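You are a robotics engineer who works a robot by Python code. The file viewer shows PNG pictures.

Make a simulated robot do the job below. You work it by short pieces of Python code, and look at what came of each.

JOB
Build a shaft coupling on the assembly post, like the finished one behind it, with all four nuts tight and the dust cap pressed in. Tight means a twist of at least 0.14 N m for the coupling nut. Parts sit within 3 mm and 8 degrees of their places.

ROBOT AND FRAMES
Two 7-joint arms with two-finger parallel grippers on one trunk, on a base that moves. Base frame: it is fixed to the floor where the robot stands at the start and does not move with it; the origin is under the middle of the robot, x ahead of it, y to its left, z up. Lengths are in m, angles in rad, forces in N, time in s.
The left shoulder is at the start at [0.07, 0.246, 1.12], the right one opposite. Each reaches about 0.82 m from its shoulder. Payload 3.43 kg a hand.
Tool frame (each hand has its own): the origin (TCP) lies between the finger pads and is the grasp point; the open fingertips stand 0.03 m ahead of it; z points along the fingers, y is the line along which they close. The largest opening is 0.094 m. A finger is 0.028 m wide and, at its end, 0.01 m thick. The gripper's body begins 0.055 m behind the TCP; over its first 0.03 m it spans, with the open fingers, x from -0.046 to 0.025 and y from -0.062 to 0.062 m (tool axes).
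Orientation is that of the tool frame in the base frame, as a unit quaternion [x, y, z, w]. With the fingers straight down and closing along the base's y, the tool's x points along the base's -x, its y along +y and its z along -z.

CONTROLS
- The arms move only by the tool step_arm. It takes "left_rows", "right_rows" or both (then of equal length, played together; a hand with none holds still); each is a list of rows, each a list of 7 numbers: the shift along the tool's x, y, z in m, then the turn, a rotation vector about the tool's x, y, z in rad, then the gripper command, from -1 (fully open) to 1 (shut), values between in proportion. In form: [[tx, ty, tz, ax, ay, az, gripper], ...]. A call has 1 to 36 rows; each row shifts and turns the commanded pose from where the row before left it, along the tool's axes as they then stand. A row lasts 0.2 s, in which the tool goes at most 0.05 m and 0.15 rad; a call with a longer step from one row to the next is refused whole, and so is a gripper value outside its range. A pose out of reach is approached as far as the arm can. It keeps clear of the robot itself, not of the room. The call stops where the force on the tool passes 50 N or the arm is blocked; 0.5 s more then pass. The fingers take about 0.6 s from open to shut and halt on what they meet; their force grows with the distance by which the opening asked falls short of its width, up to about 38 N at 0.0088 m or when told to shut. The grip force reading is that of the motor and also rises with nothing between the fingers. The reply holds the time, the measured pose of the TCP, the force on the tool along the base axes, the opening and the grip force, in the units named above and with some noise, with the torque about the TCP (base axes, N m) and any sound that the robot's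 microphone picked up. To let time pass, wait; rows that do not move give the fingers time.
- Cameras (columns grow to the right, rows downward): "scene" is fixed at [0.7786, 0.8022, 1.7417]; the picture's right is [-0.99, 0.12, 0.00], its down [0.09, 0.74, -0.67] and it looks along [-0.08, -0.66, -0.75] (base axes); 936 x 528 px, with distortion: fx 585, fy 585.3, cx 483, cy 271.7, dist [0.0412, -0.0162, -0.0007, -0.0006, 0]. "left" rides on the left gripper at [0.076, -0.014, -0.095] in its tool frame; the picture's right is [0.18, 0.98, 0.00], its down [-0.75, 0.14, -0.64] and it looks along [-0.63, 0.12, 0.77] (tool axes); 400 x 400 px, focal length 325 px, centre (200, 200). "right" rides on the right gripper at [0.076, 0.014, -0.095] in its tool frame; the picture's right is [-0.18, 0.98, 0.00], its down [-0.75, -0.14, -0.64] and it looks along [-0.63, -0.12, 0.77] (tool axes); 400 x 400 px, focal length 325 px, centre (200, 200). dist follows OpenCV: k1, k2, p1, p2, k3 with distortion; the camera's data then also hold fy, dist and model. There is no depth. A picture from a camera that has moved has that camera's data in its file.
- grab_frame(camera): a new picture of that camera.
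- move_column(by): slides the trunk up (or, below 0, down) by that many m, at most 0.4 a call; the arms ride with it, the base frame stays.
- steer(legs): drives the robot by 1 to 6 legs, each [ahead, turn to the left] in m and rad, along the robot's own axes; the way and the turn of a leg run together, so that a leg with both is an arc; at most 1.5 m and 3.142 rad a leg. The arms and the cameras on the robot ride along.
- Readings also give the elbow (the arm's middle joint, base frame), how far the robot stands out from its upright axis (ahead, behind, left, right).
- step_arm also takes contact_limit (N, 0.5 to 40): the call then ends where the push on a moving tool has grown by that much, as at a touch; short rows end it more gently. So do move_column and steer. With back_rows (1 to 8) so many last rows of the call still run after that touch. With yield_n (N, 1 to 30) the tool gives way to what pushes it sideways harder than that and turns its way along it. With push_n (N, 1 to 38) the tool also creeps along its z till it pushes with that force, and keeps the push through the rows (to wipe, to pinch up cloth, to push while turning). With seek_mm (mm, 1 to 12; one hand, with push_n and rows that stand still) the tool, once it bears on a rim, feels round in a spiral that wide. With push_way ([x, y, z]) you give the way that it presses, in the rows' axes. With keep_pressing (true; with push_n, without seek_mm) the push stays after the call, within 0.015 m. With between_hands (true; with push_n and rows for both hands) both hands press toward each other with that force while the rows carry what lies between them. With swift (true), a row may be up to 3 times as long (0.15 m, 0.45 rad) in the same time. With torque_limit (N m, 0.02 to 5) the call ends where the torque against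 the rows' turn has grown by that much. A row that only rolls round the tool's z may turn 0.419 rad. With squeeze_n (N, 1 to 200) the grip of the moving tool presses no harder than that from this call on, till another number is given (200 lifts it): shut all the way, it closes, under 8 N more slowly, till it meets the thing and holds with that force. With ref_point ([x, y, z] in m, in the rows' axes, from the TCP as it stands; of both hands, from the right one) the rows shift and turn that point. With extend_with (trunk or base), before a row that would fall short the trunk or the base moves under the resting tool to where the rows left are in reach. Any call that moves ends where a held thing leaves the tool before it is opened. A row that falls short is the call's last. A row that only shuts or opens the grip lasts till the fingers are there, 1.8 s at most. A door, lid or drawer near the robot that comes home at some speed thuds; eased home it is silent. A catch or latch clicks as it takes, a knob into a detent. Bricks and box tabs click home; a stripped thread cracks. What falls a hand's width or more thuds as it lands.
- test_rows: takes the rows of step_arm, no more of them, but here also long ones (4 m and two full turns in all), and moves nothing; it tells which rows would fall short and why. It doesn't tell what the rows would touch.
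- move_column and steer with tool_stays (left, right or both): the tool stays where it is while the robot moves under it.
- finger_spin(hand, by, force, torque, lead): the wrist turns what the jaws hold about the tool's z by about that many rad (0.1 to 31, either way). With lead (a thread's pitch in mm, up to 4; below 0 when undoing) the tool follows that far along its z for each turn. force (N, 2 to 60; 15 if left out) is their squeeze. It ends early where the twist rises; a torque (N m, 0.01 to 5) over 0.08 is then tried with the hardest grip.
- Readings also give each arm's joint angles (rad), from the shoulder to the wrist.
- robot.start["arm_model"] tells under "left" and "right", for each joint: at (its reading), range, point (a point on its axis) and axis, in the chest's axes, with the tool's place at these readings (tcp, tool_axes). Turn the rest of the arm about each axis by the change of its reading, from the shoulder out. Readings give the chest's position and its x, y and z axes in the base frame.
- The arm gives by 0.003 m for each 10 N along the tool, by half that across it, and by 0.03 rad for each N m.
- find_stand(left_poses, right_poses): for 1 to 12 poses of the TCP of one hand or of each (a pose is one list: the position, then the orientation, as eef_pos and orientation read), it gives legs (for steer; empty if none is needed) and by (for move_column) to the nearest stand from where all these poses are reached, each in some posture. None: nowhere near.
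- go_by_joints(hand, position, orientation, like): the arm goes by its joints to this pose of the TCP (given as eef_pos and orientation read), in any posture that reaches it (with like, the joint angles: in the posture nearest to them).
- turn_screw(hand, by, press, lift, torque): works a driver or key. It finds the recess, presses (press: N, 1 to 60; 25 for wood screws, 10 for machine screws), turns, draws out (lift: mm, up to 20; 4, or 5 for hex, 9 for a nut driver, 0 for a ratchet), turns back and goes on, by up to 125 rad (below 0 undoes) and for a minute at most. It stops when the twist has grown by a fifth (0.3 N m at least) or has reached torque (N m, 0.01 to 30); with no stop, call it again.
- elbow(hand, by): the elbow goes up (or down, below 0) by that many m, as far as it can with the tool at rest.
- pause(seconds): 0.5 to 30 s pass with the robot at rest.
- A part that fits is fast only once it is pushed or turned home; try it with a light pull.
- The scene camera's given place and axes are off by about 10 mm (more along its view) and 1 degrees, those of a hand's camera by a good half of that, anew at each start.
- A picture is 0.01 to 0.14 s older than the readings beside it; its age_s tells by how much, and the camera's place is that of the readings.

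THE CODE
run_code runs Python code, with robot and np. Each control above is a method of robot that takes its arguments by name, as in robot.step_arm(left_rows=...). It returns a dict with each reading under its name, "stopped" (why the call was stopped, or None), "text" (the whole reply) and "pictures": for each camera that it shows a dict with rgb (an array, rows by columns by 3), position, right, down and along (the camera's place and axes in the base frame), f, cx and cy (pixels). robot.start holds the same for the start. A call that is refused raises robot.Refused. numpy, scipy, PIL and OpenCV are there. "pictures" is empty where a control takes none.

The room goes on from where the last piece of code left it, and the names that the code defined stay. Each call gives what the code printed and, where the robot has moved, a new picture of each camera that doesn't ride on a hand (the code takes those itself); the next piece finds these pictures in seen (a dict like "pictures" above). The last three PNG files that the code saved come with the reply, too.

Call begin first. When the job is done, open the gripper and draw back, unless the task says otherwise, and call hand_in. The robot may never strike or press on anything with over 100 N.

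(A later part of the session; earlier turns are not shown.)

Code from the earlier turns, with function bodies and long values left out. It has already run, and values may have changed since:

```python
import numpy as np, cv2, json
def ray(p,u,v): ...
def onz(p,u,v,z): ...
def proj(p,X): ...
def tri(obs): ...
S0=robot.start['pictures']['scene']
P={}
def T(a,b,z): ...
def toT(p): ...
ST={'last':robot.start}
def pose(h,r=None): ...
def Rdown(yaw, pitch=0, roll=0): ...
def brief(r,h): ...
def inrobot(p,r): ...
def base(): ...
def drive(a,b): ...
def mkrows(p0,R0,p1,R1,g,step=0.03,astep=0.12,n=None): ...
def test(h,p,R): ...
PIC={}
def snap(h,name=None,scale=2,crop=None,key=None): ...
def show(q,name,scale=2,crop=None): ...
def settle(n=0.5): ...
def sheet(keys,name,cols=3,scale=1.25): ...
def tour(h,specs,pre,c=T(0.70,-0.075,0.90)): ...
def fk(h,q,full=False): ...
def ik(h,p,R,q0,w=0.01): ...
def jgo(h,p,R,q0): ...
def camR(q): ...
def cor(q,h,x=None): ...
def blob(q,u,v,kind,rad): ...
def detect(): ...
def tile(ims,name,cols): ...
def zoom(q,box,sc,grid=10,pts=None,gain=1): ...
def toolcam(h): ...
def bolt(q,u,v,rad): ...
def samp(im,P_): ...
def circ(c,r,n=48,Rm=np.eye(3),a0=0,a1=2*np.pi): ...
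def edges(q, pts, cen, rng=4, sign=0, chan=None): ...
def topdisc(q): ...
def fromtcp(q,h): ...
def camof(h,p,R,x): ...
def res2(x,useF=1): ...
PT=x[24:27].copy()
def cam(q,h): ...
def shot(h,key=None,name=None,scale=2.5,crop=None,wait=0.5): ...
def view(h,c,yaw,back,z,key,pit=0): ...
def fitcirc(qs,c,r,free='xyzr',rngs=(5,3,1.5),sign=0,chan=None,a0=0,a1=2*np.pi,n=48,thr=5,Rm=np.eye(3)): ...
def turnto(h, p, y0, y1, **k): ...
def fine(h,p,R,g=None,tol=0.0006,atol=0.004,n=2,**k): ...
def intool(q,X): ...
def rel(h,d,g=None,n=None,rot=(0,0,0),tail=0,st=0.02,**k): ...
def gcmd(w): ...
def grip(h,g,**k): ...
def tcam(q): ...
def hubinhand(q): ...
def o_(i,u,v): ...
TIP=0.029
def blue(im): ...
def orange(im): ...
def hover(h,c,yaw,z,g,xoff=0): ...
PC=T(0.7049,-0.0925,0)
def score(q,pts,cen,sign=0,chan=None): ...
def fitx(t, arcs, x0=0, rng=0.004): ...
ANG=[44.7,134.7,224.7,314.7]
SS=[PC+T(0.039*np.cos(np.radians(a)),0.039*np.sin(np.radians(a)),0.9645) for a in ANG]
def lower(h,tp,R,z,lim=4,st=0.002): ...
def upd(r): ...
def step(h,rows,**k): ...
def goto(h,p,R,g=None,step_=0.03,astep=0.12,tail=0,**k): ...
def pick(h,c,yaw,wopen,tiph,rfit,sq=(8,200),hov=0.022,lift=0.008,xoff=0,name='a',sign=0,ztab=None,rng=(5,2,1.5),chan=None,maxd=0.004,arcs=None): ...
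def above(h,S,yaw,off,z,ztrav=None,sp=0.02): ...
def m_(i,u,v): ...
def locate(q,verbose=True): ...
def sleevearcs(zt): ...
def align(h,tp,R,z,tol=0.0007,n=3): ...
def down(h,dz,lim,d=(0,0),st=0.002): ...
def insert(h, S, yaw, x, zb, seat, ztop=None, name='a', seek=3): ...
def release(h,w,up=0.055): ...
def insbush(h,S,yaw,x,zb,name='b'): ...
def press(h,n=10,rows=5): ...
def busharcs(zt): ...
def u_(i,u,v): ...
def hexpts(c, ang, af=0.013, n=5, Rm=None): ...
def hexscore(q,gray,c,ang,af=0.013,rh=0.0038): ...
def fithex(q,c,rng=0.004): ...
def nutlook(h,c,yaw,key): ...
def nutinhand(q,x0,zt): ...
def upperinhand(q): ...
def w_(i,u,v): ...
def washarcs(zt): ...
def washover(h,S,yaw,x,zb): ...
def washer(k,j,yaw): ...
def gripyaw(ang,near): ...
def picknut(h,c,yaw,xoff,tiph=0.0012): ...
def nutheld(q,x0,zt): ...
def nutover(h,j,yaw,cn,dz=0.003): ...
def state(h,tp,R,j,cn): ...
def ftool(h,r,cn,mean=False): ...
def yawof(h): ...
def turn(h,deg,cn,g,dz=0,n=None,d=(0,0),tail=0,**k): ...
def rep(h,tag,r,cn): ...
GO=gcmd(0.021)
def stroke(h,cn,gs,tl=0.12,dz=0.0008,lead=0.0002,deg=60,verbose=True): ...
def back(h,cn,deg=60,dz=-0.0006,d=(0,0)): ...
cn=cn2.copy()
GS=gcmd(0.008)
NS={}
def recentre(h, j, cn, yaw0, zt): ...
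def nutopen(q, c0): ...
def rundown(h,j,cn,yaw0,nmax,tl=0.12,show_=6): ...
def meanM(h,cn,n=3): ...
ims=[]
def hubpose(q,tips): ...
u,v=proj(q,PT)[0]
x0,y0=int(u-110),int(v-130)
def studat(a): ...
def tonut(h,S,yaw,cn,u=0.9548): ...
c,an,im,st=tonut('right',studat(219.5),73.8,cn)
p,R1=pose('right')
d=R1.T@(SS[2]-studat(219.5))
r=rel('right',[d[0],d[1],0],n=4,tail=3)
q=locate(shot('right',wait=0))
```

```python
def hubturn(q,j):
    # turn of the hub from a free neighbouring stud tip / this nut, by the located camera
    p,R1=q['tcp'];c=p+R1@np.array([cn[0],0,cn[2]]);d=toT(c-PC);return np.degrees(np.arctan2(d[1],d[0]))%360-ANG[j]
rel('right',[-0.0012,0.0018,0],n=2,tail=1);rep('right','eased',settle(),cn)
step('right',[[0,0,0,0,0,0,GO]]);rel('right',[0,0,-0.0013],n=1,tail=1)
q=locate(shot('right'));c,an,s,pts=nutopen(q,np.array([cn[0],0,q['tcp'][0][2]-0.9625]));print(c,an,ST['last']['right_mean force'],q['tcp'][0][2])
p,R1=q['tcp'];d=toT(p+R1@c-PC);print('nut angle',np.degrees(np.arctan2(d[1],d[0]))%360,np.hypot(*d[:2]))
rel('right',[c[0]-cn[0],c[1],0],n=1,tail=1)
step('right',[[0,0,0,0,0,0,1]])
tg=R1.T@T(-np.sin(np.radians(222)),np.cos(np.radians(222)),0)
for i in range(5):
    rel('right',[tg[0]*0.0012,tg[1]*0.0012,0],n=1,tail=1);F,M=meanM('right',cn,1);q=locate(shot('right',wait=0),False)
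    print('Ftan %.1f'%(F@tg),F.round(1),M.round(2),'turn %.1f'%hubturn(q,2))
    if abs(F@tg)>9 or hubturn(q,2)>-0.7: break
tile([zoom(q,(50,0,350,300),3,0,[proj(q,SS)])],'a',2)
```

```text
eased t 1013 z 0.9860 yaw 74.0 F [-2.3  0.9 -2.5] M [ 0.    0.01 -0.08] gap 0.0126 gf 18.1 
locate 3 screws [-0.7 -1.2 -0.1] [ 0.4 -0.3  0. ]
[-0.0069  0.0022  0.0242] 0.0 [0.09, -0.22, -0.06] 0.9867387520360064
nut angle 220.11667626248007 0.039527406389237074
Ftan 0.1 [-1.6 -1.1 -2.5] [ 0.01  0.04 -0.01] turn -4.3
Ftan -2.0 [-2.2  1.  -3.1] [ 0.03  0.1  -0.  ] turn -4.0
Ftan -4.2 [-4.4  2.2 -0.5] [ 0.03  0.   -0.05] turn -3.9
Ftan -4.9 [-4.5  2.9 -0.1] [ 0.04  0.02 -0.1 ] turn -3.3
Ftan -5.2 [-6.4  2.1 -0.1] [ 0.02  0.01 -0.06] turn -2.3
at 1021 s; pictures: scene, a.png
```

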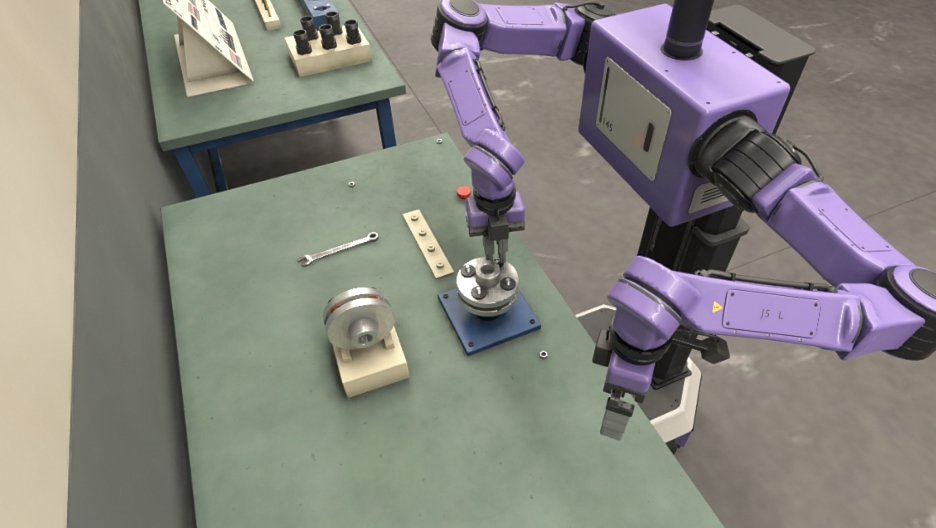

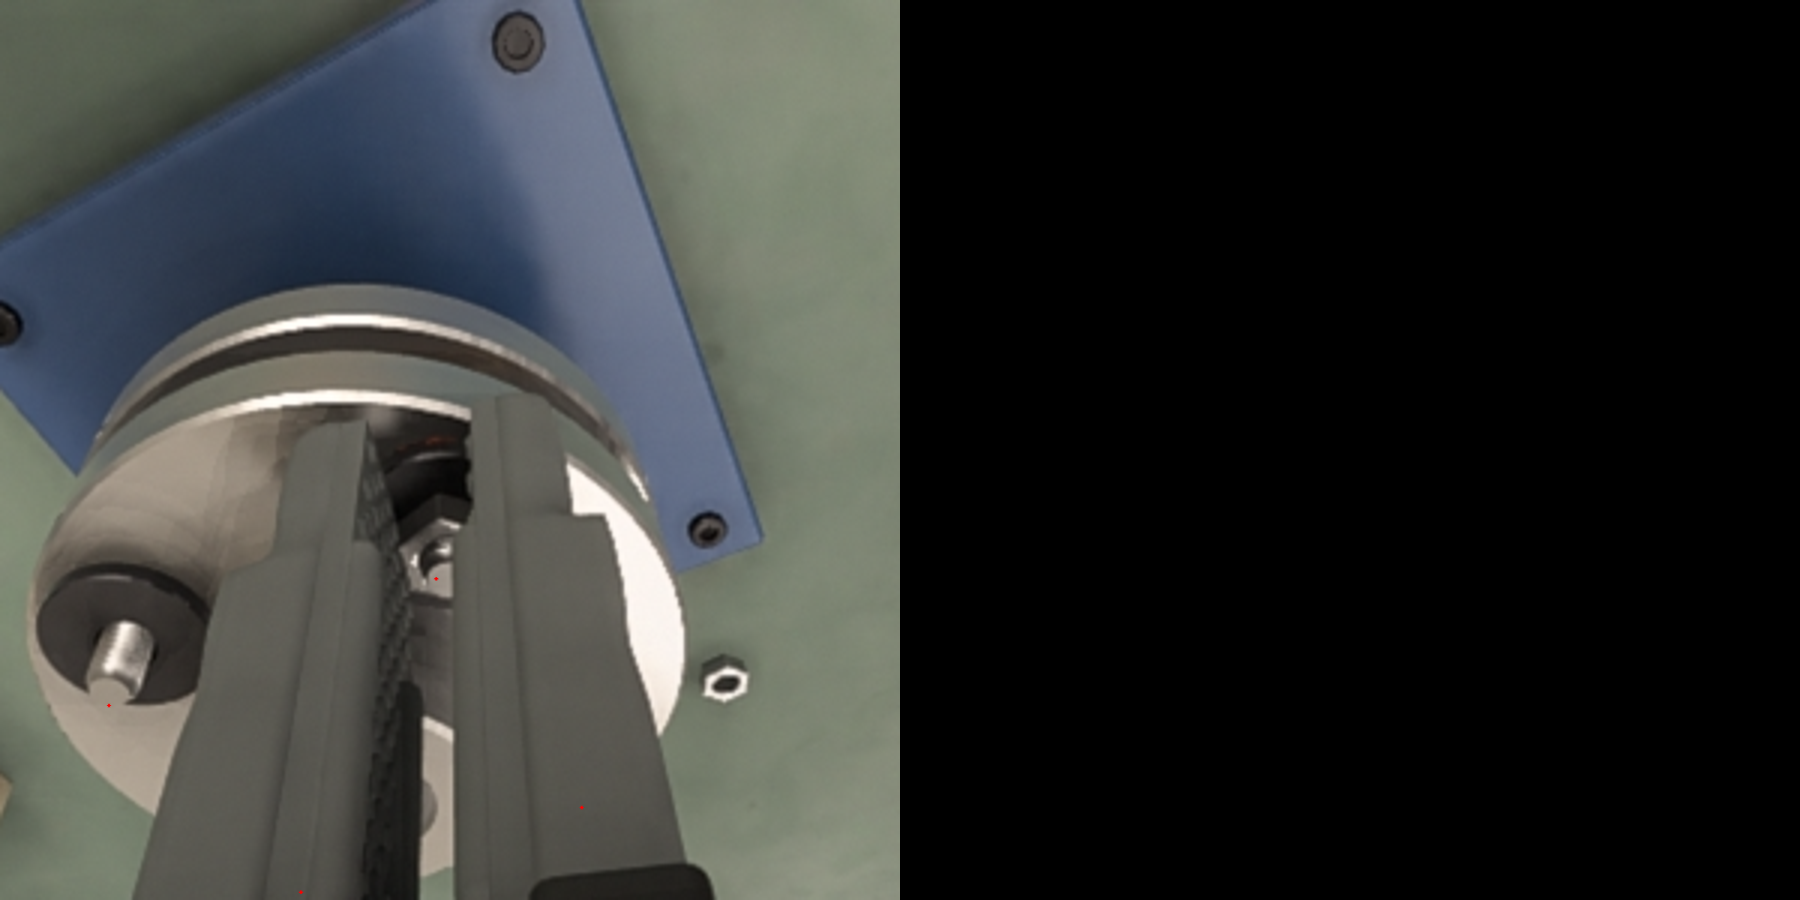

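```python
for i in range(3):
    rel('right',[tg[0]*0.0012,tg[1]*0.0012,0],n=1,tail=1);F,M=meanM('right',cn,1);q=locate(shot('right',wait=0),False)
    print('Ftan %.1f'%(F@tg),F.round(1),M.round(2),'turn %.1f'%hubturn(q,2))
    if abs(F@tg)>9 or hubturn(q,2)>0.3: break
step('right',[[0,0,0,0,0,0,GO]]);settle()
def regrip(h,j,cn,yaw0,zt,g,ims=None):
    for k in range(3):
        q=locate(shot(h,wait=0 if k==0 else 0.5),False);p,R1=q['tcp'];dz=p[2]-zt
        c,an,s,pts=nutopen(q,np.array([cn[0],0,p[2]-0.9625]));d=c[:2]-cn[:2]
        if s<5 or np.linalg.norm(d)>0.0035: raise Exception('nut not found %s %s'%(d,s))
        if abs(d[0])<0.0012 and abs(d[1])<0.0006 and abs(dz)<0.001 and abs(an)<3: break
        turn(h,an if abs(an)>=3 else 0,cn,GO,dz=dz*0.7,d=d*[0.6,0.8],n=1 if abs(an)<8 else 2,tail=1)
    dd=toT(p+R1@c-PC);print('regrip d',(d*1000).round(1),'dz %.1f an %.0f hub turn %.1f'%(dz*1000,an,np.degrees(np.arctan2(dd[1],dd[0]))%360-ANG[j]),'yaw %.1f'%yawof(h))
    if ims is not None: ims.append(zoom(q,(165,125 if h=='left' else 140,235,195 if h=='left' else 210),6,10,[pts],gain=1.2))
    step(h,[[0,0,0,0,0,0,g]]);return c
ims=[]
c=regrip('right',2,cn,74,0.9872,1,ims)
def creep(h,cn,total,stepd,target):
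    done=0
    while done<total-0.1:
        r=turn(h,stepd,cn,1,n=max(1,int(np.ceil(stepd/2.5))),tail=1);done+=stepd;F,M=meanM(h,cn,2)
        print('  yaw %.1f'%yawof(h),F.round(1),M.round(3),ST['last'][h+'_finger_gap'])
        if -M[2]>target: return done,True
    return done,False
print(meanM('right',cn,2))
done,ok=creep('right',cn,60,5,0.2);tile(ims,'a',1)
```

```text
Ftan -6.7 [-6.8  3.6  0.1] [ 0.01  0.03 -0.1 ] turn -1.2
Ftan -6.8 [-6.5  4.  -0. ] [ 0.03 -0.03 -0.12] turn -0.1
Ftan -6.7 [-6.7  3.8 -0.1] [ 0.04 -0.03 -0.13] turn 1.3
regrip d [-0.4  0.2] dz -0.9 an 0 hub turn 1.3 yaw 74.4
(array([ 0.4099,  0.0934, -0.3478]), array([ 0.0461,  0.033 , -0.0393]))
  yaw 69.5 [-3.8  5.   0.2] [ 0.005 -0.03  -0.09 ] 0.0122
  yaw 64.3 [-3.7  6.4  0.1] [-0.017 -0.038 -0.11 ] 0.0122
  yaw 59.1 [-3.8  4.2 -1.9] [-0.022 -0.056 -0.12 ] 0.0122
  yaw 54.1 [-3.5  5.3  0.2] [-0.064  0.012 -0.117] 0.0122
  yaw 49.3 [-2.4  6.2 -0.2] [-0.022 -0.016 -0.086] 0.0122
  yaw 44.1 [-2.1  6.3 -0.1] [ 0.069  0.053 -0.06 ] 0.0122
  yaw 39.6 [-1.7  6.7 -0.1] [-0.044  0.008 -0.102] 0.0122
  yaw 34.2 [-1.2  6.9 -0.2] [-0.001  0.025 -0.106] 0.0122
  yaw 29.2 [-0.5  7.5  0.1] [ 0.07   0.058 -0.101] 0.0122
  yaw 24.6 [-0.1  7.6  0.1] [ 0.003  0.027 -0.12 ] 0.0123
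  yaw 19.6 [0.6 7.1 0.2] [ 0.048  0.026 -0.128] 0.0123
  yaw 14.2 [1.  6.6 0.1] [ 0.017  0.006 -0.113] 0.0123
at 1049 s; pictures: scene, a.png
```

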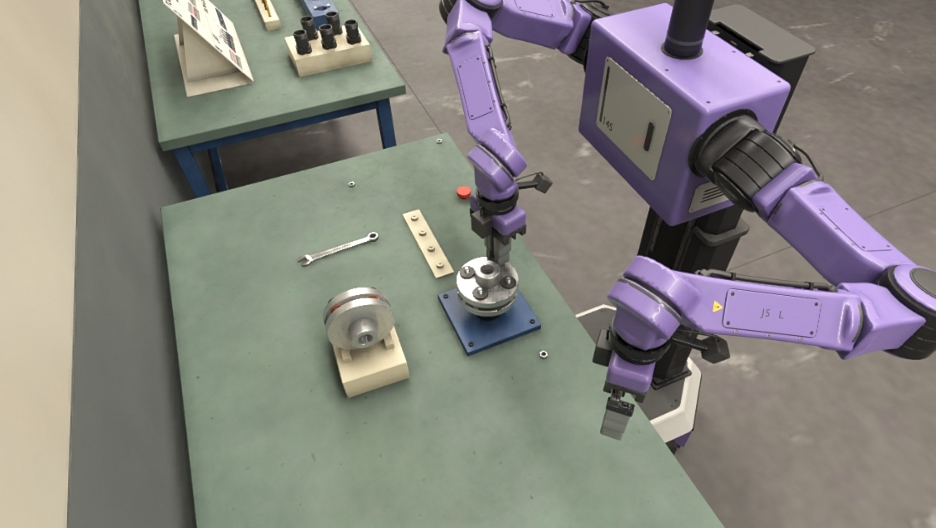

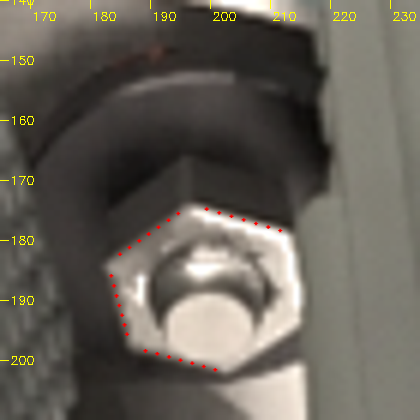

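```python
NS[2]+=1
back('right',cn,dz=0)
q=locate(shot('right'));p,R1=q['tcp']
c,an,s,pts=nutopen(q,np.array([cn[0],0,p[2]-0.9625]));dd=toT(p+R1@c-PC);print(c,an,s,'hub turn',np.degrees(np.arctan2(dd[1],dd[0]))%360-ANG[2],p[2],ST['last']['right_mean force'])
tile([zoom(q,(50,0,350,300),2.3,0,[proj(q,SS)]),zoom(q,(160,135,240,215),8.6,10,[pts],gain=1.4)],'a',2)
```

```text
locate 2 screws [ 0.   0.7 -0.4] [0.  0.  0.7]
[-0.0099  0.0026  0.0242] -4.0 9.024373116028098 hub turn 2.4975792893464757 0.9867416174370984 [0.24, 0.14, 0.3]
at 1053 s; pictures: scene, a.png
```

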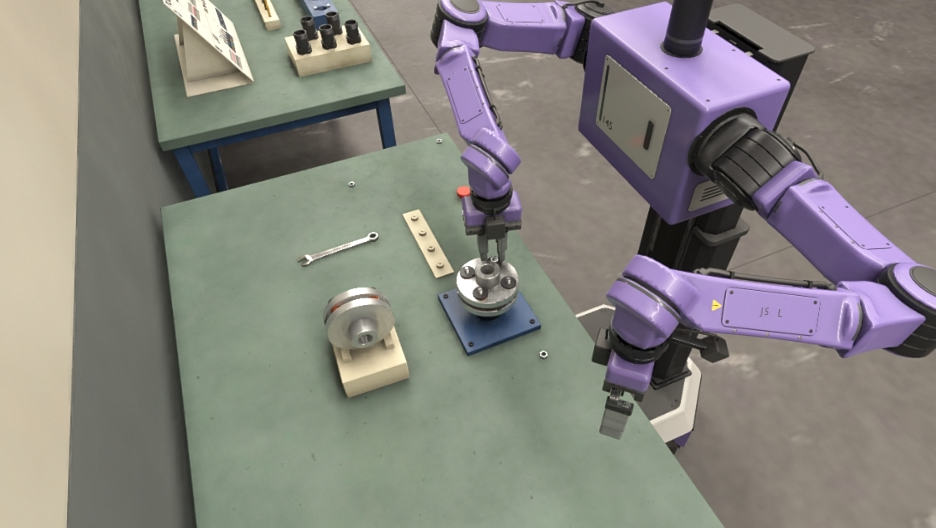

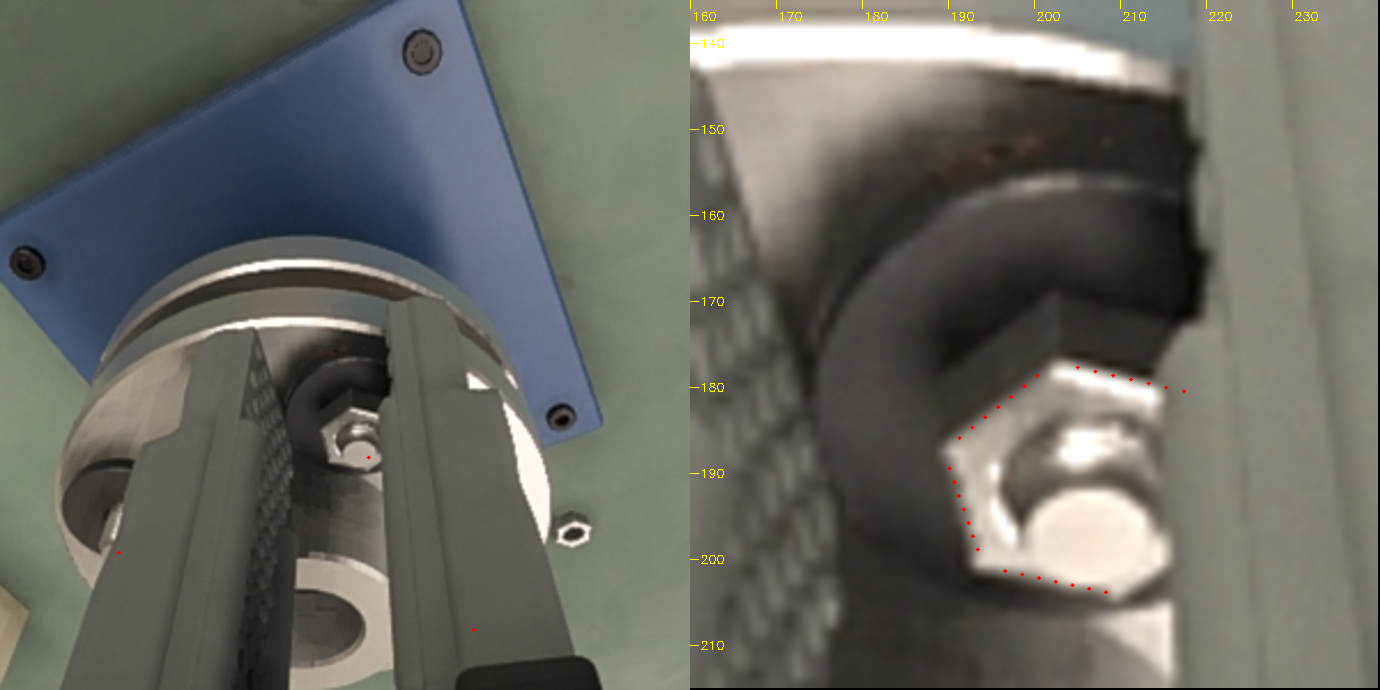

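```python
turn('right',0,cn,GO,d=(c[0]-cn[0],c[1]),n=2,tail=2)
ims=[]
c=regrip('right',2,cn,74,0.9870,1,ims)
print(meanM('right',cn,2))
done,ok=creep('right',cn,60,10,0.2);NS[2]+=done/60;tile(ims,'a',1)
```

```text
regrip d [ 0.2 -0.2] dz -0.0 an -2 hub turn 2.2 yaw 73.9
(array([ 0.3564, -0.2867, -0.2306]), array([ 0.0423,  0.0035, -0.0619]))
  yaw 64.5 [-4.4  4.  -0.1] [ 0.062  0.019 -0.131] 0.0124
  yaw 54.5 [-2.5  6.5  0. ] [ 0.074  0.002 -0.148] 0.0125
  yaw 44.3 [1.  6.7 0.3] [ 0.085  0.048 -0.156] 0.0128
  yaw 34.3 [2.3 6.7 0. ] [-0.042 -0.002 -0.167] 0.0133
  yaw 24.3 [1.2 6.3 0.2] [ 0.01   0.046 -0.145] 0.0141
  yaw 13.9 [0.3 2.6 0. ] [ 0.041 -0.008  0.019] 0.0136
at 1069 s; pictures: scene, a.png
```

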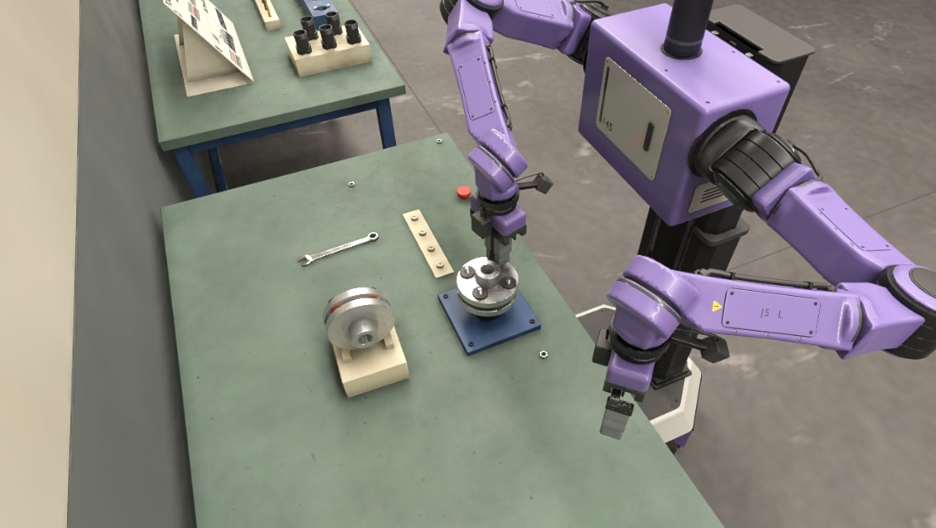

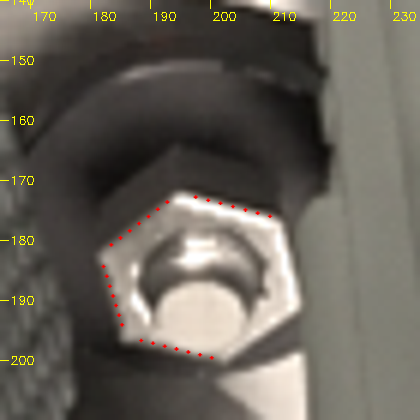

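```python
q0=locate(shot('right'))
step('right',[[0,0,0,0,0,0,GO]]);q1=locate(shot('right'))
r=turn('right',-60,cn,GO,n=8,tail=1)
q=locate(shot('right'));p,R1=q['tcp']
c,an,s,pts=nutopen(q,np.array([cn[0],0,p[2]-0.9625]));dd=toT(p+R1@c-PC);print(c,an,s,'hub turn',np.degrees(np.arctan2(dd[1],dd[0]))%360-ANG[2],p[2],ST['last']['right_mean force'])
tile([zoom(x_,(160,135,240,215),6,10,[proj(x_,SS[2])],gain=1.6) for x_ in (q0,q1,q)]+[zoom(x_,(50,0,350,300),1.6,0,[proj(x_,SS)]) for x_ in (q0,q1,q)],'a',3)
```

```text
locate 2 screws [-0.4 -0.9 -0.4] [-0.3 -0.4  0.1]
locate 2 screws [-0.6 -0.2 -0.2] [ 0.1 -0.3  0. ]
locate 2 screws [ 0.1 -1.1 -0.6] [-0.1 -0.9  0. ]
[-0.0071 -0.0002  0.024 ] 12.000000000000002 9.542555072562871 hub turn 2.612521843066304 0.9864750096955214 [0.27, 0.04, -0.15]
at 1073 s; pictures: scene, a.png
```

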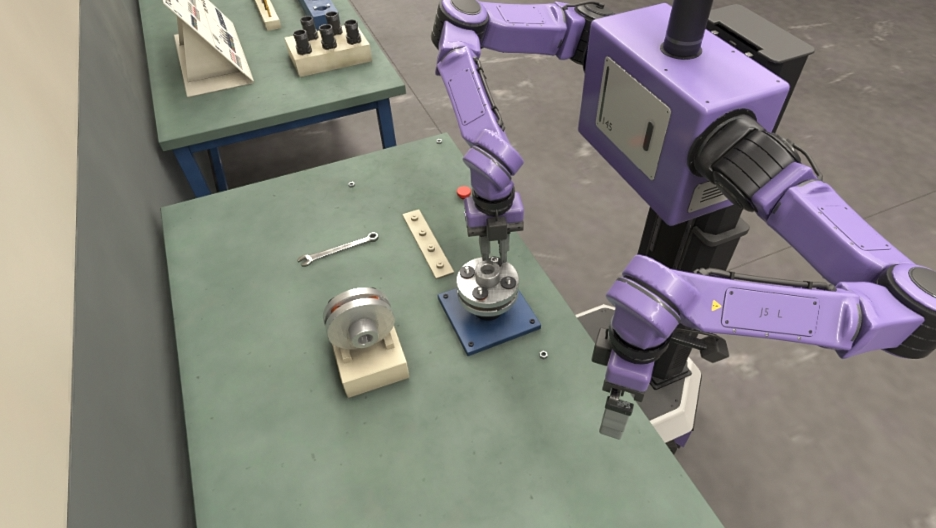

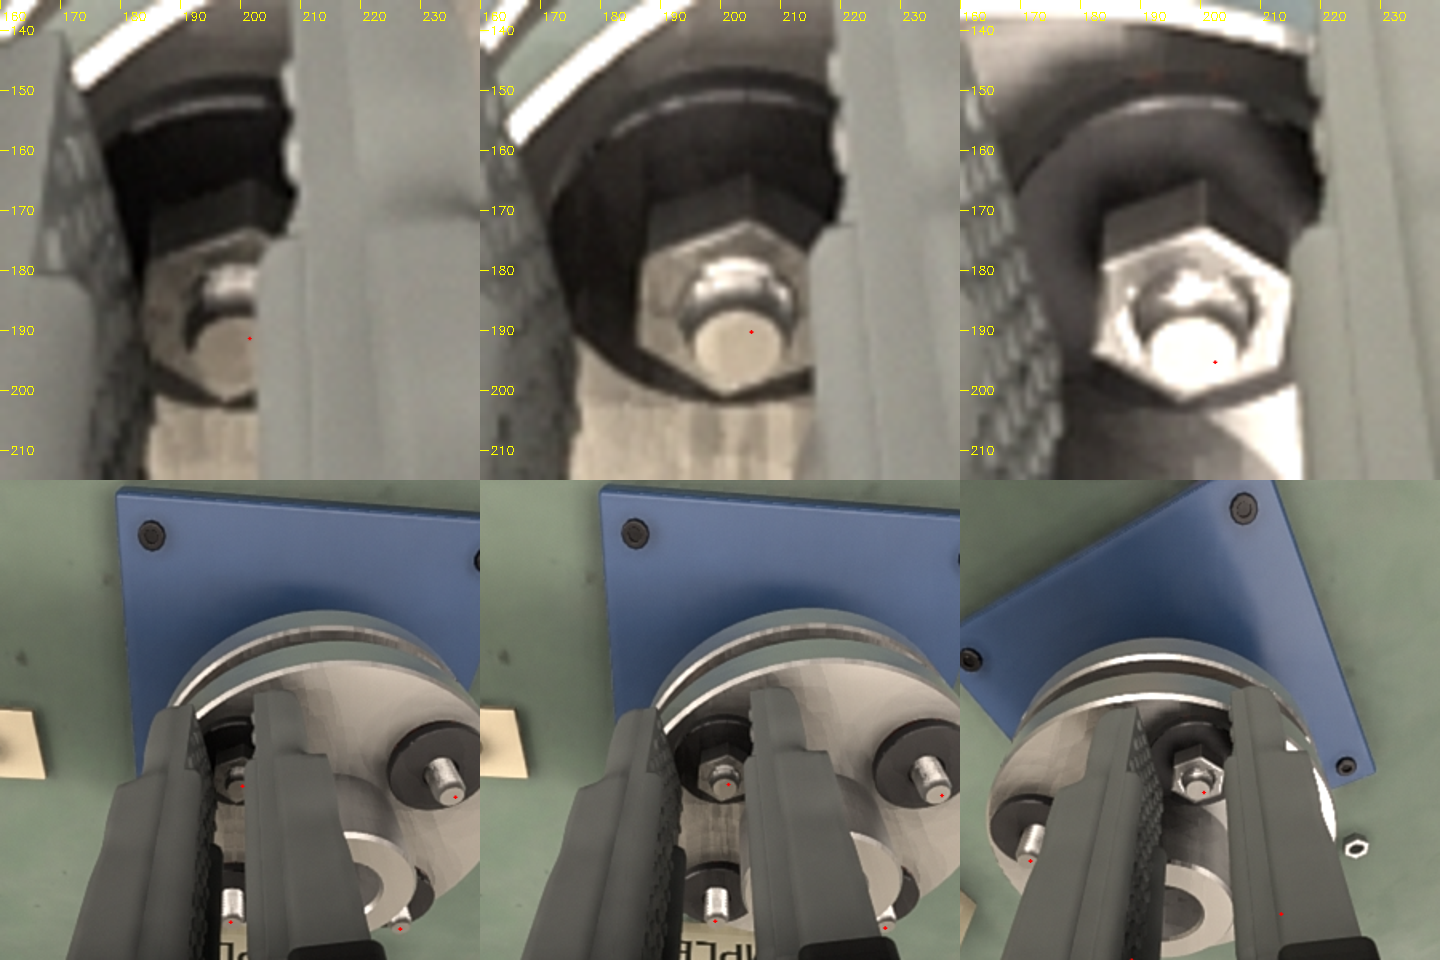

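```python
turn('right',14,cn,GO,n=3,tail=1)
cm=np.array([-0.002,0,cn[2]])
rel('right',[cn[0]-cm[0],0,0],n=2,tail=1)
ims=[];c=regrip('right',2,cm,60,0.9868,1,ims)
print(meanM('right',cm,3))
def creep(h,cn,total,stepd,target,gmax=0.0132,n=2):
    done=0
    while done<total-0.1:
        r=turn(h,stepd,cn,1,n=max(1,int(np.ceil(stepd/2.5))),tail=1);done+=stepd;m1=ftool(h,r,cn)[1][2];F,M=meanM(h,cn,n)
        print('  yaw %.1f'%yawof(h),F.round(1),M.round(3),'first %.2f'%m1,ST['last'][h+'_finger_gap'],ST['last'][h+'_grip_force'])
        if -M[2]>target: return done,True
        if ST['last'][h+'_finger_gap']>gmax: break
    return done,False
done,ok=creep('right',cm,33,3,0.25)
ims.append(zoom(shot('right',wait=0),(165,135,235,205),6,10,gain=1.4));tile(ims,'a',2)
```

```text
regrip d [-0.6  0.4] dz -0.1 an 0 hub turn 2.7 yaw 59.8
(array([ 0.6129, -1.1648, -0.1464]), array([ 0.0341, -0.0284,  0.058 ]))
  yaw 57.1 [ 0.3  0.4 -0.1] [ 0.001  0.011 -0.024] first -0.05 0.0121 38.2
  yaw 53.9 [ 0.4  3.5 -0.1] [ 0.05   0.013 -0.123] first -0.20 0.0121 37.2
  yaw 51.0 [-0.1  5.1 -0.1] [ 0.029 -0.008 -0.15 ] first -0.23 0.0122 37.9
  yaw 48.3 [-0.4  5.4  0.1] [ 0.174  0.03  -0.149] first -0.30 0.0122 38.2
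  yaw 45.2 [-0.6  5.1  0. ] [ 0.074  0.05  -0.145] first -0.20 0.0123 37.7
  yaw 42.2 [0.5 6.3 0.1] [ 0.105  0.055 -0.162] first -0.33 0.0123 37.7
  yaw 39.4 [2.1 7.1 0.1] [ 0.078  0.055 -0.181] first -0.26 0.0124 38.3
  yaw 36.5 [1.9 7.3 0.2] [ 0.088  0.048 -0.145] first -0.33 0.0124 37.7
  yaw 33.2 [2.8 6.8 0.1] [ 0.018  0.038 -0.182] first -0.22 0.0124 38.3
  yaw 30.2 [0.1 6.8 0.1] [ 0.122  0.047 -0.181] first -0.31 0.0123 37.9
  yaw 27.3 [0.3 7.1 0.1] [ 0.034  0.049 -0.156] first -0.32 0.0126 38.6
at 1096 s; pictures: scene, a.png
```

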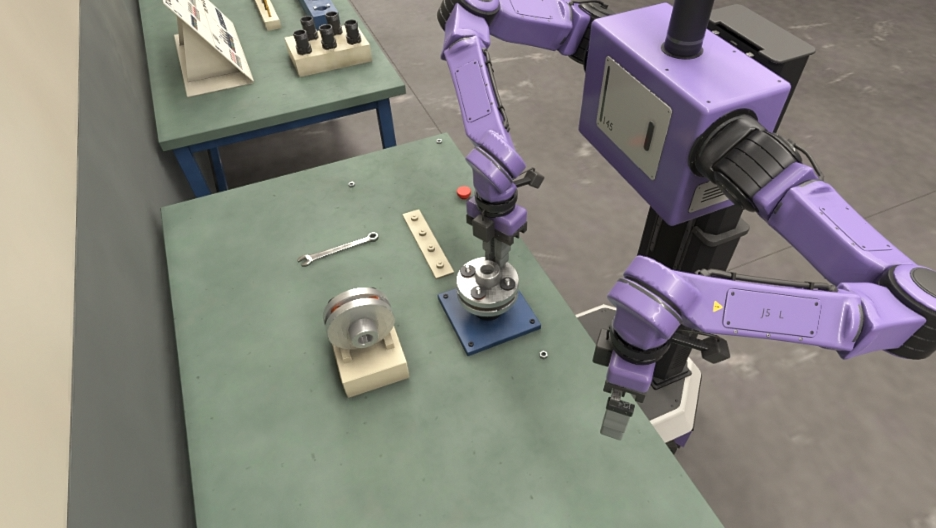

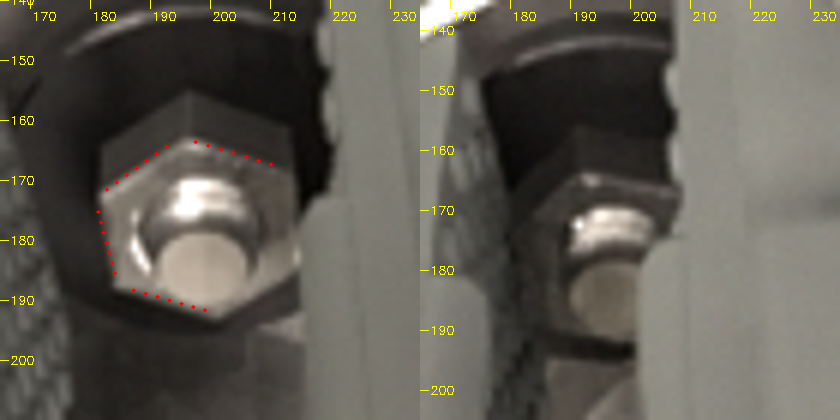

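```python
def look(h,j,cn,ims=None):
    q=locate(shot(h),False);p,R1=q['tcp']
    c,an,s,pts=nutopen(q,np.array([cn[0],0,p[2]-0.9625]));dd=toT(p+R1@c-PC);hub=(np.degrees(np.arctan2(dd[1],dd[0]))-ANG[j]+180)%360-180
    print('nut',(c*1000).round(1),'an %.0f s %.0f hub %.1f flats at yaw %.1f rel. to hub %.1f'%(an,s,hub,yawof(h)-an,yawof(h)-an-hub))
    if ims is not None: ims.append(zoom(q,(165,120 if h=='left' else 135,235,190 if h=='left' else 205),7,10,[pts],gain=1.4))
    return c,an,hub
step('right',[[0,0,0,0,0,0,GO]])
turn('right',-8,cm,GO,n=2,tail=1)
ims=[];look('right',2,cm,ims);tile(ims,'a',1)
```

```text
nut [-1.4  3.4 24.6] an -2 s 7 hub -2.1 flats at yaw 37.1 rel. to hub 39.2
at 1099 s; pictures: scene, a.png
```

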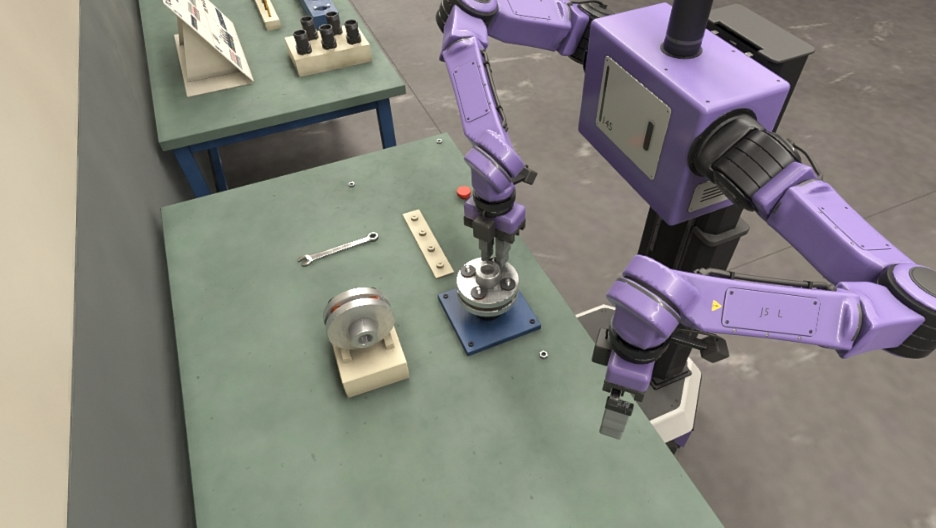

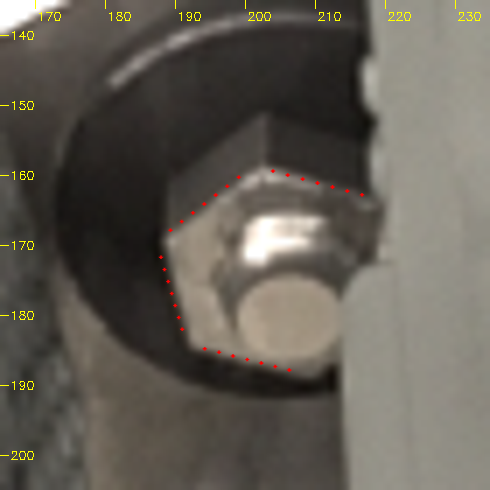

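```python
turn('right',-2,cm,GO,d=(0.0006,0.0032),n=2,tail=1)
ims=[];c=regrip('right',2,cm,37,0.9868,1,ims)
print(meanM('right',cm,2))
done,ok=creep('right',cm,15,3,0.25)
for i in range(3): print(meanM('right',cm,3)[1][2])
step('right',[[0,0,0,0,0,0,GO]])
turn('right',-10,cm,GO,n=2,tail=1)
look('right',2,cm,ims);tile(ims,'a',2)
```

```text
regrip d [ 0.2 -0.2] dz -0.9 an 0 hub turn -2.5 yaw 36.7
(array([ 0.4855, -0.8922, -0.5577]), array([-0.0441,  0.0027,  0.0532]))
  yaw 34.2 [-2.   1.3 -0.4] [ 0.031 -0.007 -0.088] first -0.15 0.0122 38.6
  yaw 31.2 [0.5 0.1 0. ] [-0.04  -0.001 -0.145] first -0.27 0.0123 37.9
  yaw 28.2 [ 0.5  0.2 -0.3] [ 0.077  0.022 -0.144] first -0.29 0.0123 38.1
  yaw 25.2 [-1.3  1.2 -1. ] [ 0.053  0.069 -0.162] first -0.32 0.0121 38.1
  yaw 22.4 [-0.   3.2 -0.8] [ 0.089 -0.015 -0.174] first -0.36 0.0122 37.9
-0.14031867796240843
-0.1440949473460858
-0.1433350730695749
nut [-1.4  0.8 24.1] an 6 s 7 hub -4.6 flats at yaw 25.7 rel. to hub 30.2
at 1119 s; pictures: scene, a.png
```

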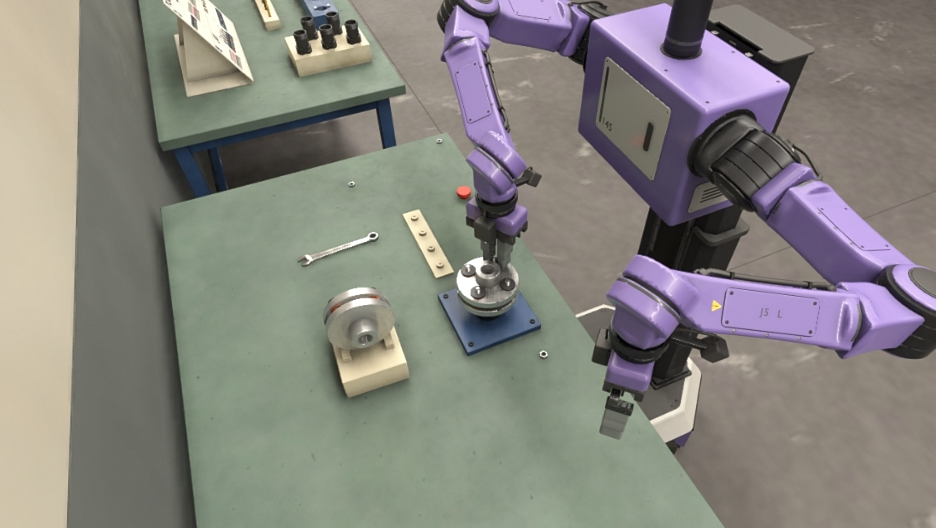

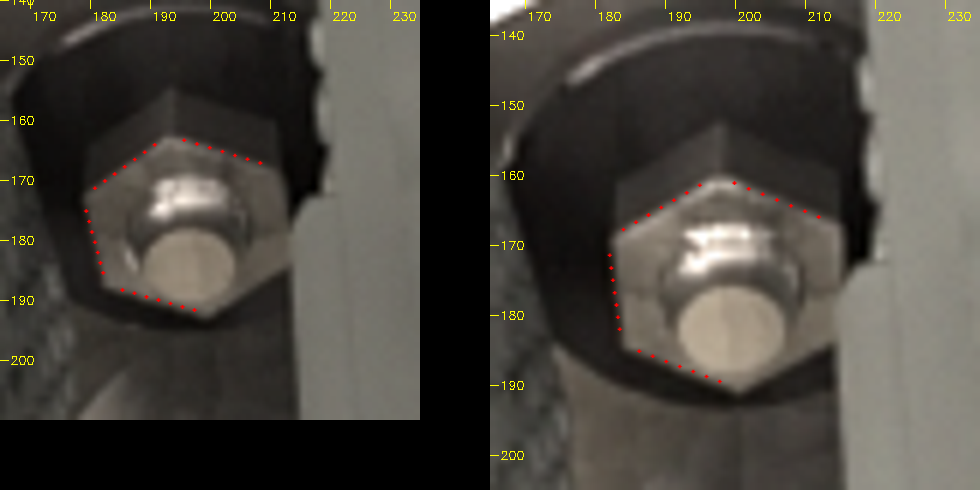

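```python
rel('right',[0,0,-0.035],st=0.01)
R=Rdown(85.4)
goto('right',np.r_[PC[:2],1.02],R,g=gcmd(0.056))
q,d=align('right',PC,R,1.012,tol=0.0008,n=2)
z,st=down('right',q['tcp'][0][2]-0.989,3)
assert not st
r=grip('right',1);c0=np.array([0,0,0.02]);print(meanM('right',c0,2))
for i in range(7):
    r=turn('right',1,c0,1,n=1,tail=1);m1=ftool('right',r,c0)[1][2];F,M=meanM('right',c0,2)
    print('yaw %.1f'%yawof('right'),F.round(1),M.round(3),'first %.2f'%m1)
    if -M[2]>0.3 or -m1>0.6: break
q=locate(shot('right',wait=0));tile([zoom(q,(50,0,350,300),3,10,[proj(q,SS)])],'a',1)
```

```text
align [ 1.5 -0.3  7.5] tilt [-2.  1.]
align [-0.2 -0.7  2.9] tilt [-2.  1.]
down: z 0.9895 stop False F [0.04, -0.16, -0.16] gap 0.0563
(array([ 0.6639,  0.3254, -0.5406]), array([ 0.0097, -0.025 , -0.01  ]))
yaw 84.8 [ 0.8  0.4 -0.4] [-0.001 -0.02  -0.025] first -0.03
yaw 83.6 [-1.2 -0.6 -0.5] [ 0.005  0.017 -0.035] first -0.05
yaw 82.9 [-2.1 -0.9 -0.8] [ 0.005  0.018 -0.035] first -0.09
yaw 82.1 [-2.1 -3.  -1.4] [-0.035  0.018 -0.165] first -0.22
yaw 81.3 [-2.  -3.2 -1.1] [-0.042 -0.004 -0.33 ] first -0.41
locate 0 screws [0. 0. 0.] [0. 0. 0.]
at 1137 s; pictures: scene, a.png
```

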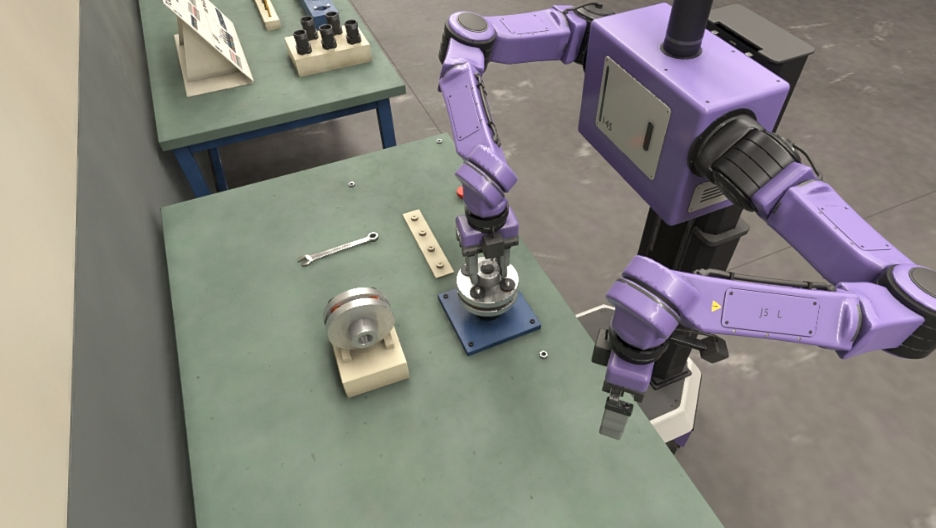

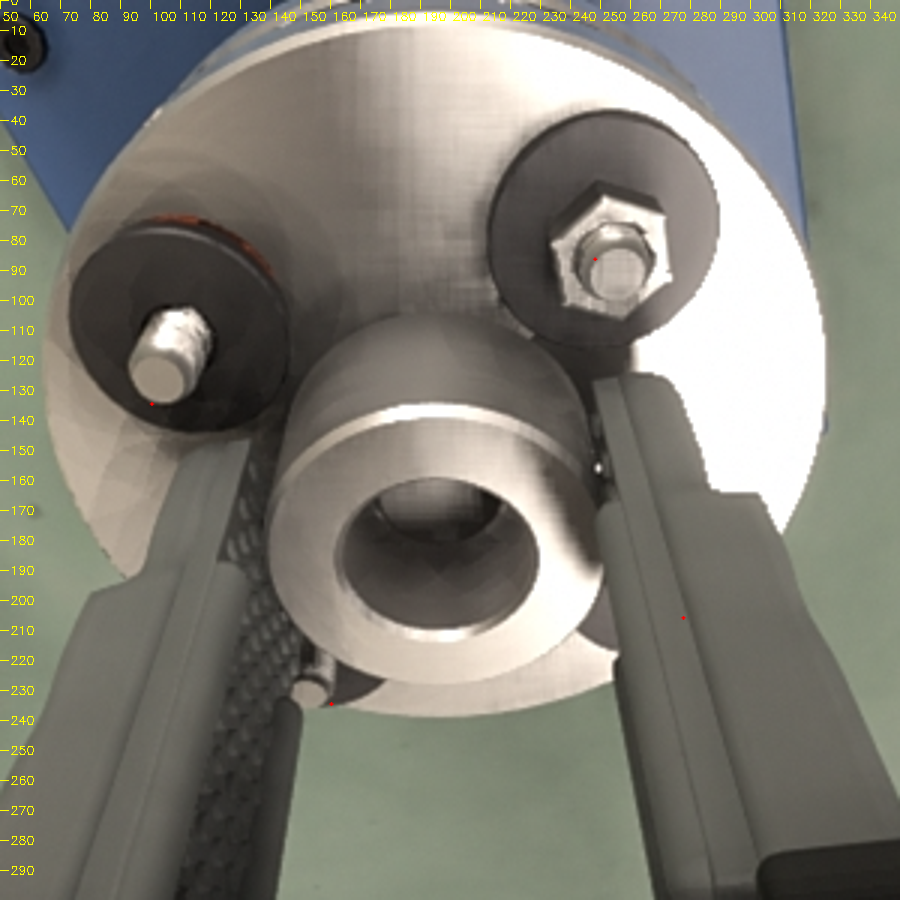

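```python
turn('right',-2,c0,1,n=2,tail=1)
release('right',0.056,0.035)
c6=np.array([-0.006,0,cn[2]])
c,an,im,st=tonut('right',studat(219.4),25,c6,u=0.9562)
ims=[];c=regrip('right',2,c6,25,0.9868,1,ims);print(meanM('right',c6,2))
def slow(h,cn,deg,n):
    r=turn(h,deg,cn,1,n=n);m1=ftool(h,r,cn)[1][2];F,M=meanM(h,cn,3)
    print('  yaw %.1f'%yawof(h),F.round(1),M.round(3),'first %.2f'%m1,ST['last'][h+'_finger_gap']);return -M[2],-m1,ST['last'][h+'_finger_gap']
for deg,n in [(4,8),(5,25),(5,25),(5,25)]:
    a,b,g=slow('right',c6,deg,n)
    if a>0.25 or g>0.0132: break
tile(ims,'a',1)
```

```text
align [ 3.  -0.7  0.6] tilt [-8. -0.]
align [ 0.1 -0.1 -0.2] tilt [ 2. -3.]
down: z 0.9864 stop False F [0.14, 0.12, -0.14] gap 0.0215
nut at [-4.8  1.  24.3] 0.0 7.092504824326058
regrip d [-0.2  0.4] dz 0.3 an 0 hub turn -4.8 yaw 24.7
(array([ 0.7898, -0.0129, -0.4085]), array([-0.0542, -0.0339,  0.0248]))
  yaw 21.4 [-2.1  1.8 -3.4] [ 0.018  0.05  -0.135] first -0.22 0.0124
  yaw 16.4 [-1.2  1.6 -2.8] [ 0.016 -0.022 -0.121] first -0.29 0.0122
  yaw 11.5 [-0.5  0.7 -2.9] [-0.028 -0.039 -0.159] first -0.15 0.0124
  yaw 6.4 [ 0.2 -0.5 -3.3] [ 0.016  0.02  -0.166] first -0.20 0.0124
at 1176 s; pictures: scene, a.png
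```

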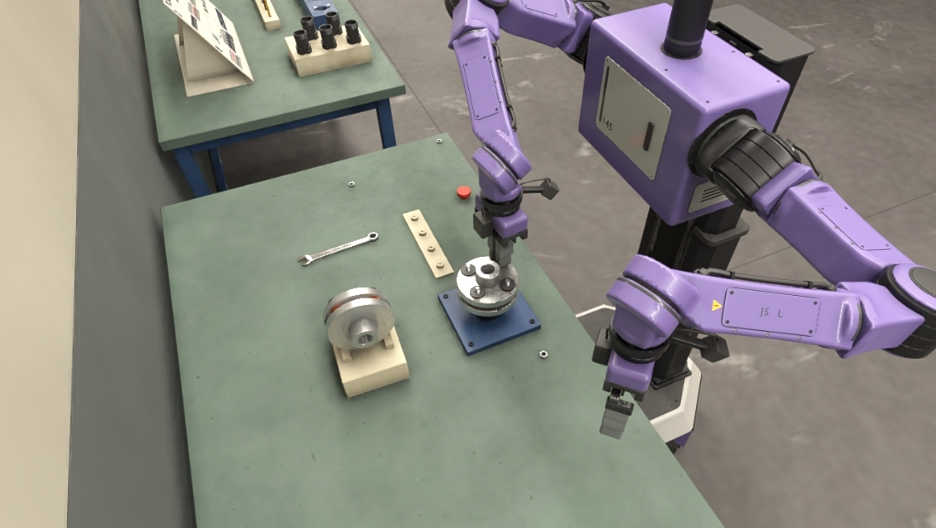

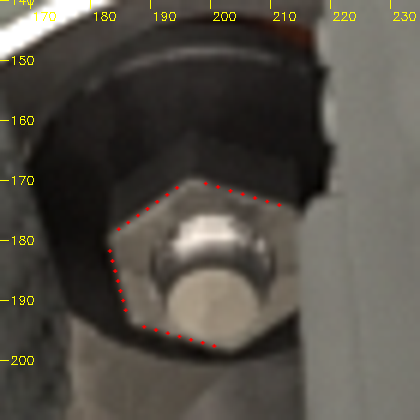

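```python
step('right',[[0,0,0,0,0,0,GO]])
turn('right',-60,c6,GO,n=8,tail=1)
ims=[];c,an,hub=look('right',2,c6,ims)
c4=np.array([-0.005,0,cn[2]])
c=regrip('right',2,c4,66,0.9868,1,ims);print(meanM('right',c4,2))
for deg,n in [(5,5)]*11:
    a,b,g=slow('right',c4,deg,n)
    if a>0.25 or g>0.0132 or yawof('right')<12: break
step('right',[[0,0,0,0,0,0,GO]])
turn('right',-8,c4,GO,n=2,tail=1);look('right',2,c4,ims)
tile(ims,'a',3)
```

```text
nut [-6.4 -0.2 23.6] an -4 s 9 hub -4.8 flats at yaw 70.1 rel. to hub 74.9
regrip d [-0.4  0.4] dz -0.5 an 0 hub turn -4.5 yaw 70.2
(array([ 0.7646,  0.4097, -0.1271]), array([-0.009 , -0.0189, -0.0079]))
  yaw 65.4 [ 0.7 -2.3 -0.5] [-0.041 -0.05  -0.162] first -0.27 0.0121
  yaw 60.4 [-1.6 -2.3 -0.5] [-0.093 -0.02  -0.161] first -0.32 0.0125
  yaw 55.5 [ 0.6 -1.7 -0. ] [-0.011 -0.006 -0.135] first -0.21 0.0125
  yaw 50.5 [-2.1 -1.9 -0.1] [-0.007  0.017 -0.166] first -0.28 0.0131
  yaw 45.2 [-0.1 -2.2 -0. ] [ 0.003  0.012 -0.161] first -0.26 0.0134
nut [-6.2 -0.2 24.5] an -12 s 8 hub -5.7 flats at yaw 64.9 rel. to hub 70.6
at 1200 s; pictures: scene, a.png
```

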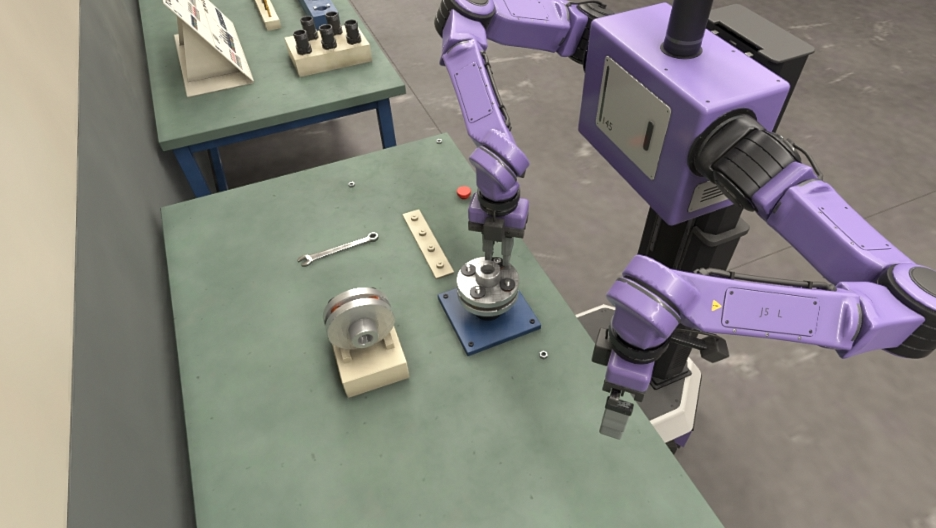

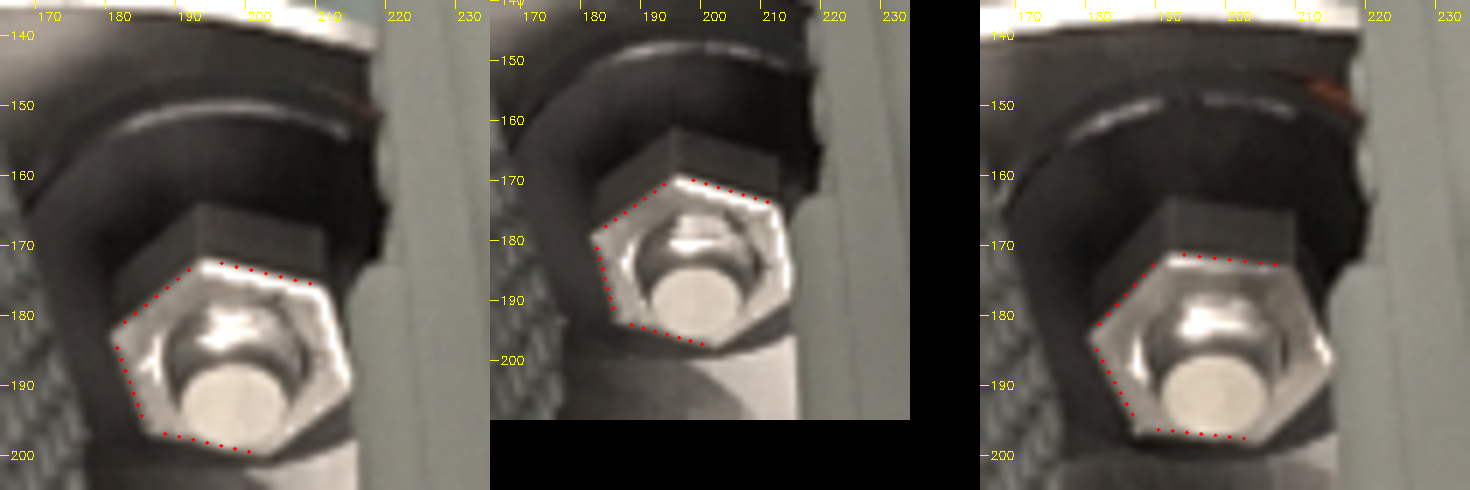

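```python
rel('right',[0,0,-0.04],st=0.01)
HT=-5.3
SS=[studat(a+HT) for a in ANG]
P['nutA']=onz(*s(717,93),0.857) if False else onz(S0,200+717/3,110+93/3,0.857)+(P['cap']-onz(S0,200+791/3,110+242/3,0.868));print(toT(P['nutA']))
goto('right',np.r_[P['nutA'][:2],1.02],Rdown(60),g=gcmd(0.05))
view('right',P['nutA'],60,0.0,0.94,'n3')
q=PIC['n3'];tile([zoom(q,(50,0,350,300),3,10,[proj(q,P['nutA'])])],'a',1)
```

```text
[ 0.5877 -0.6441  0.857 ]
at 1207 s; pictures: scene, a.png
```

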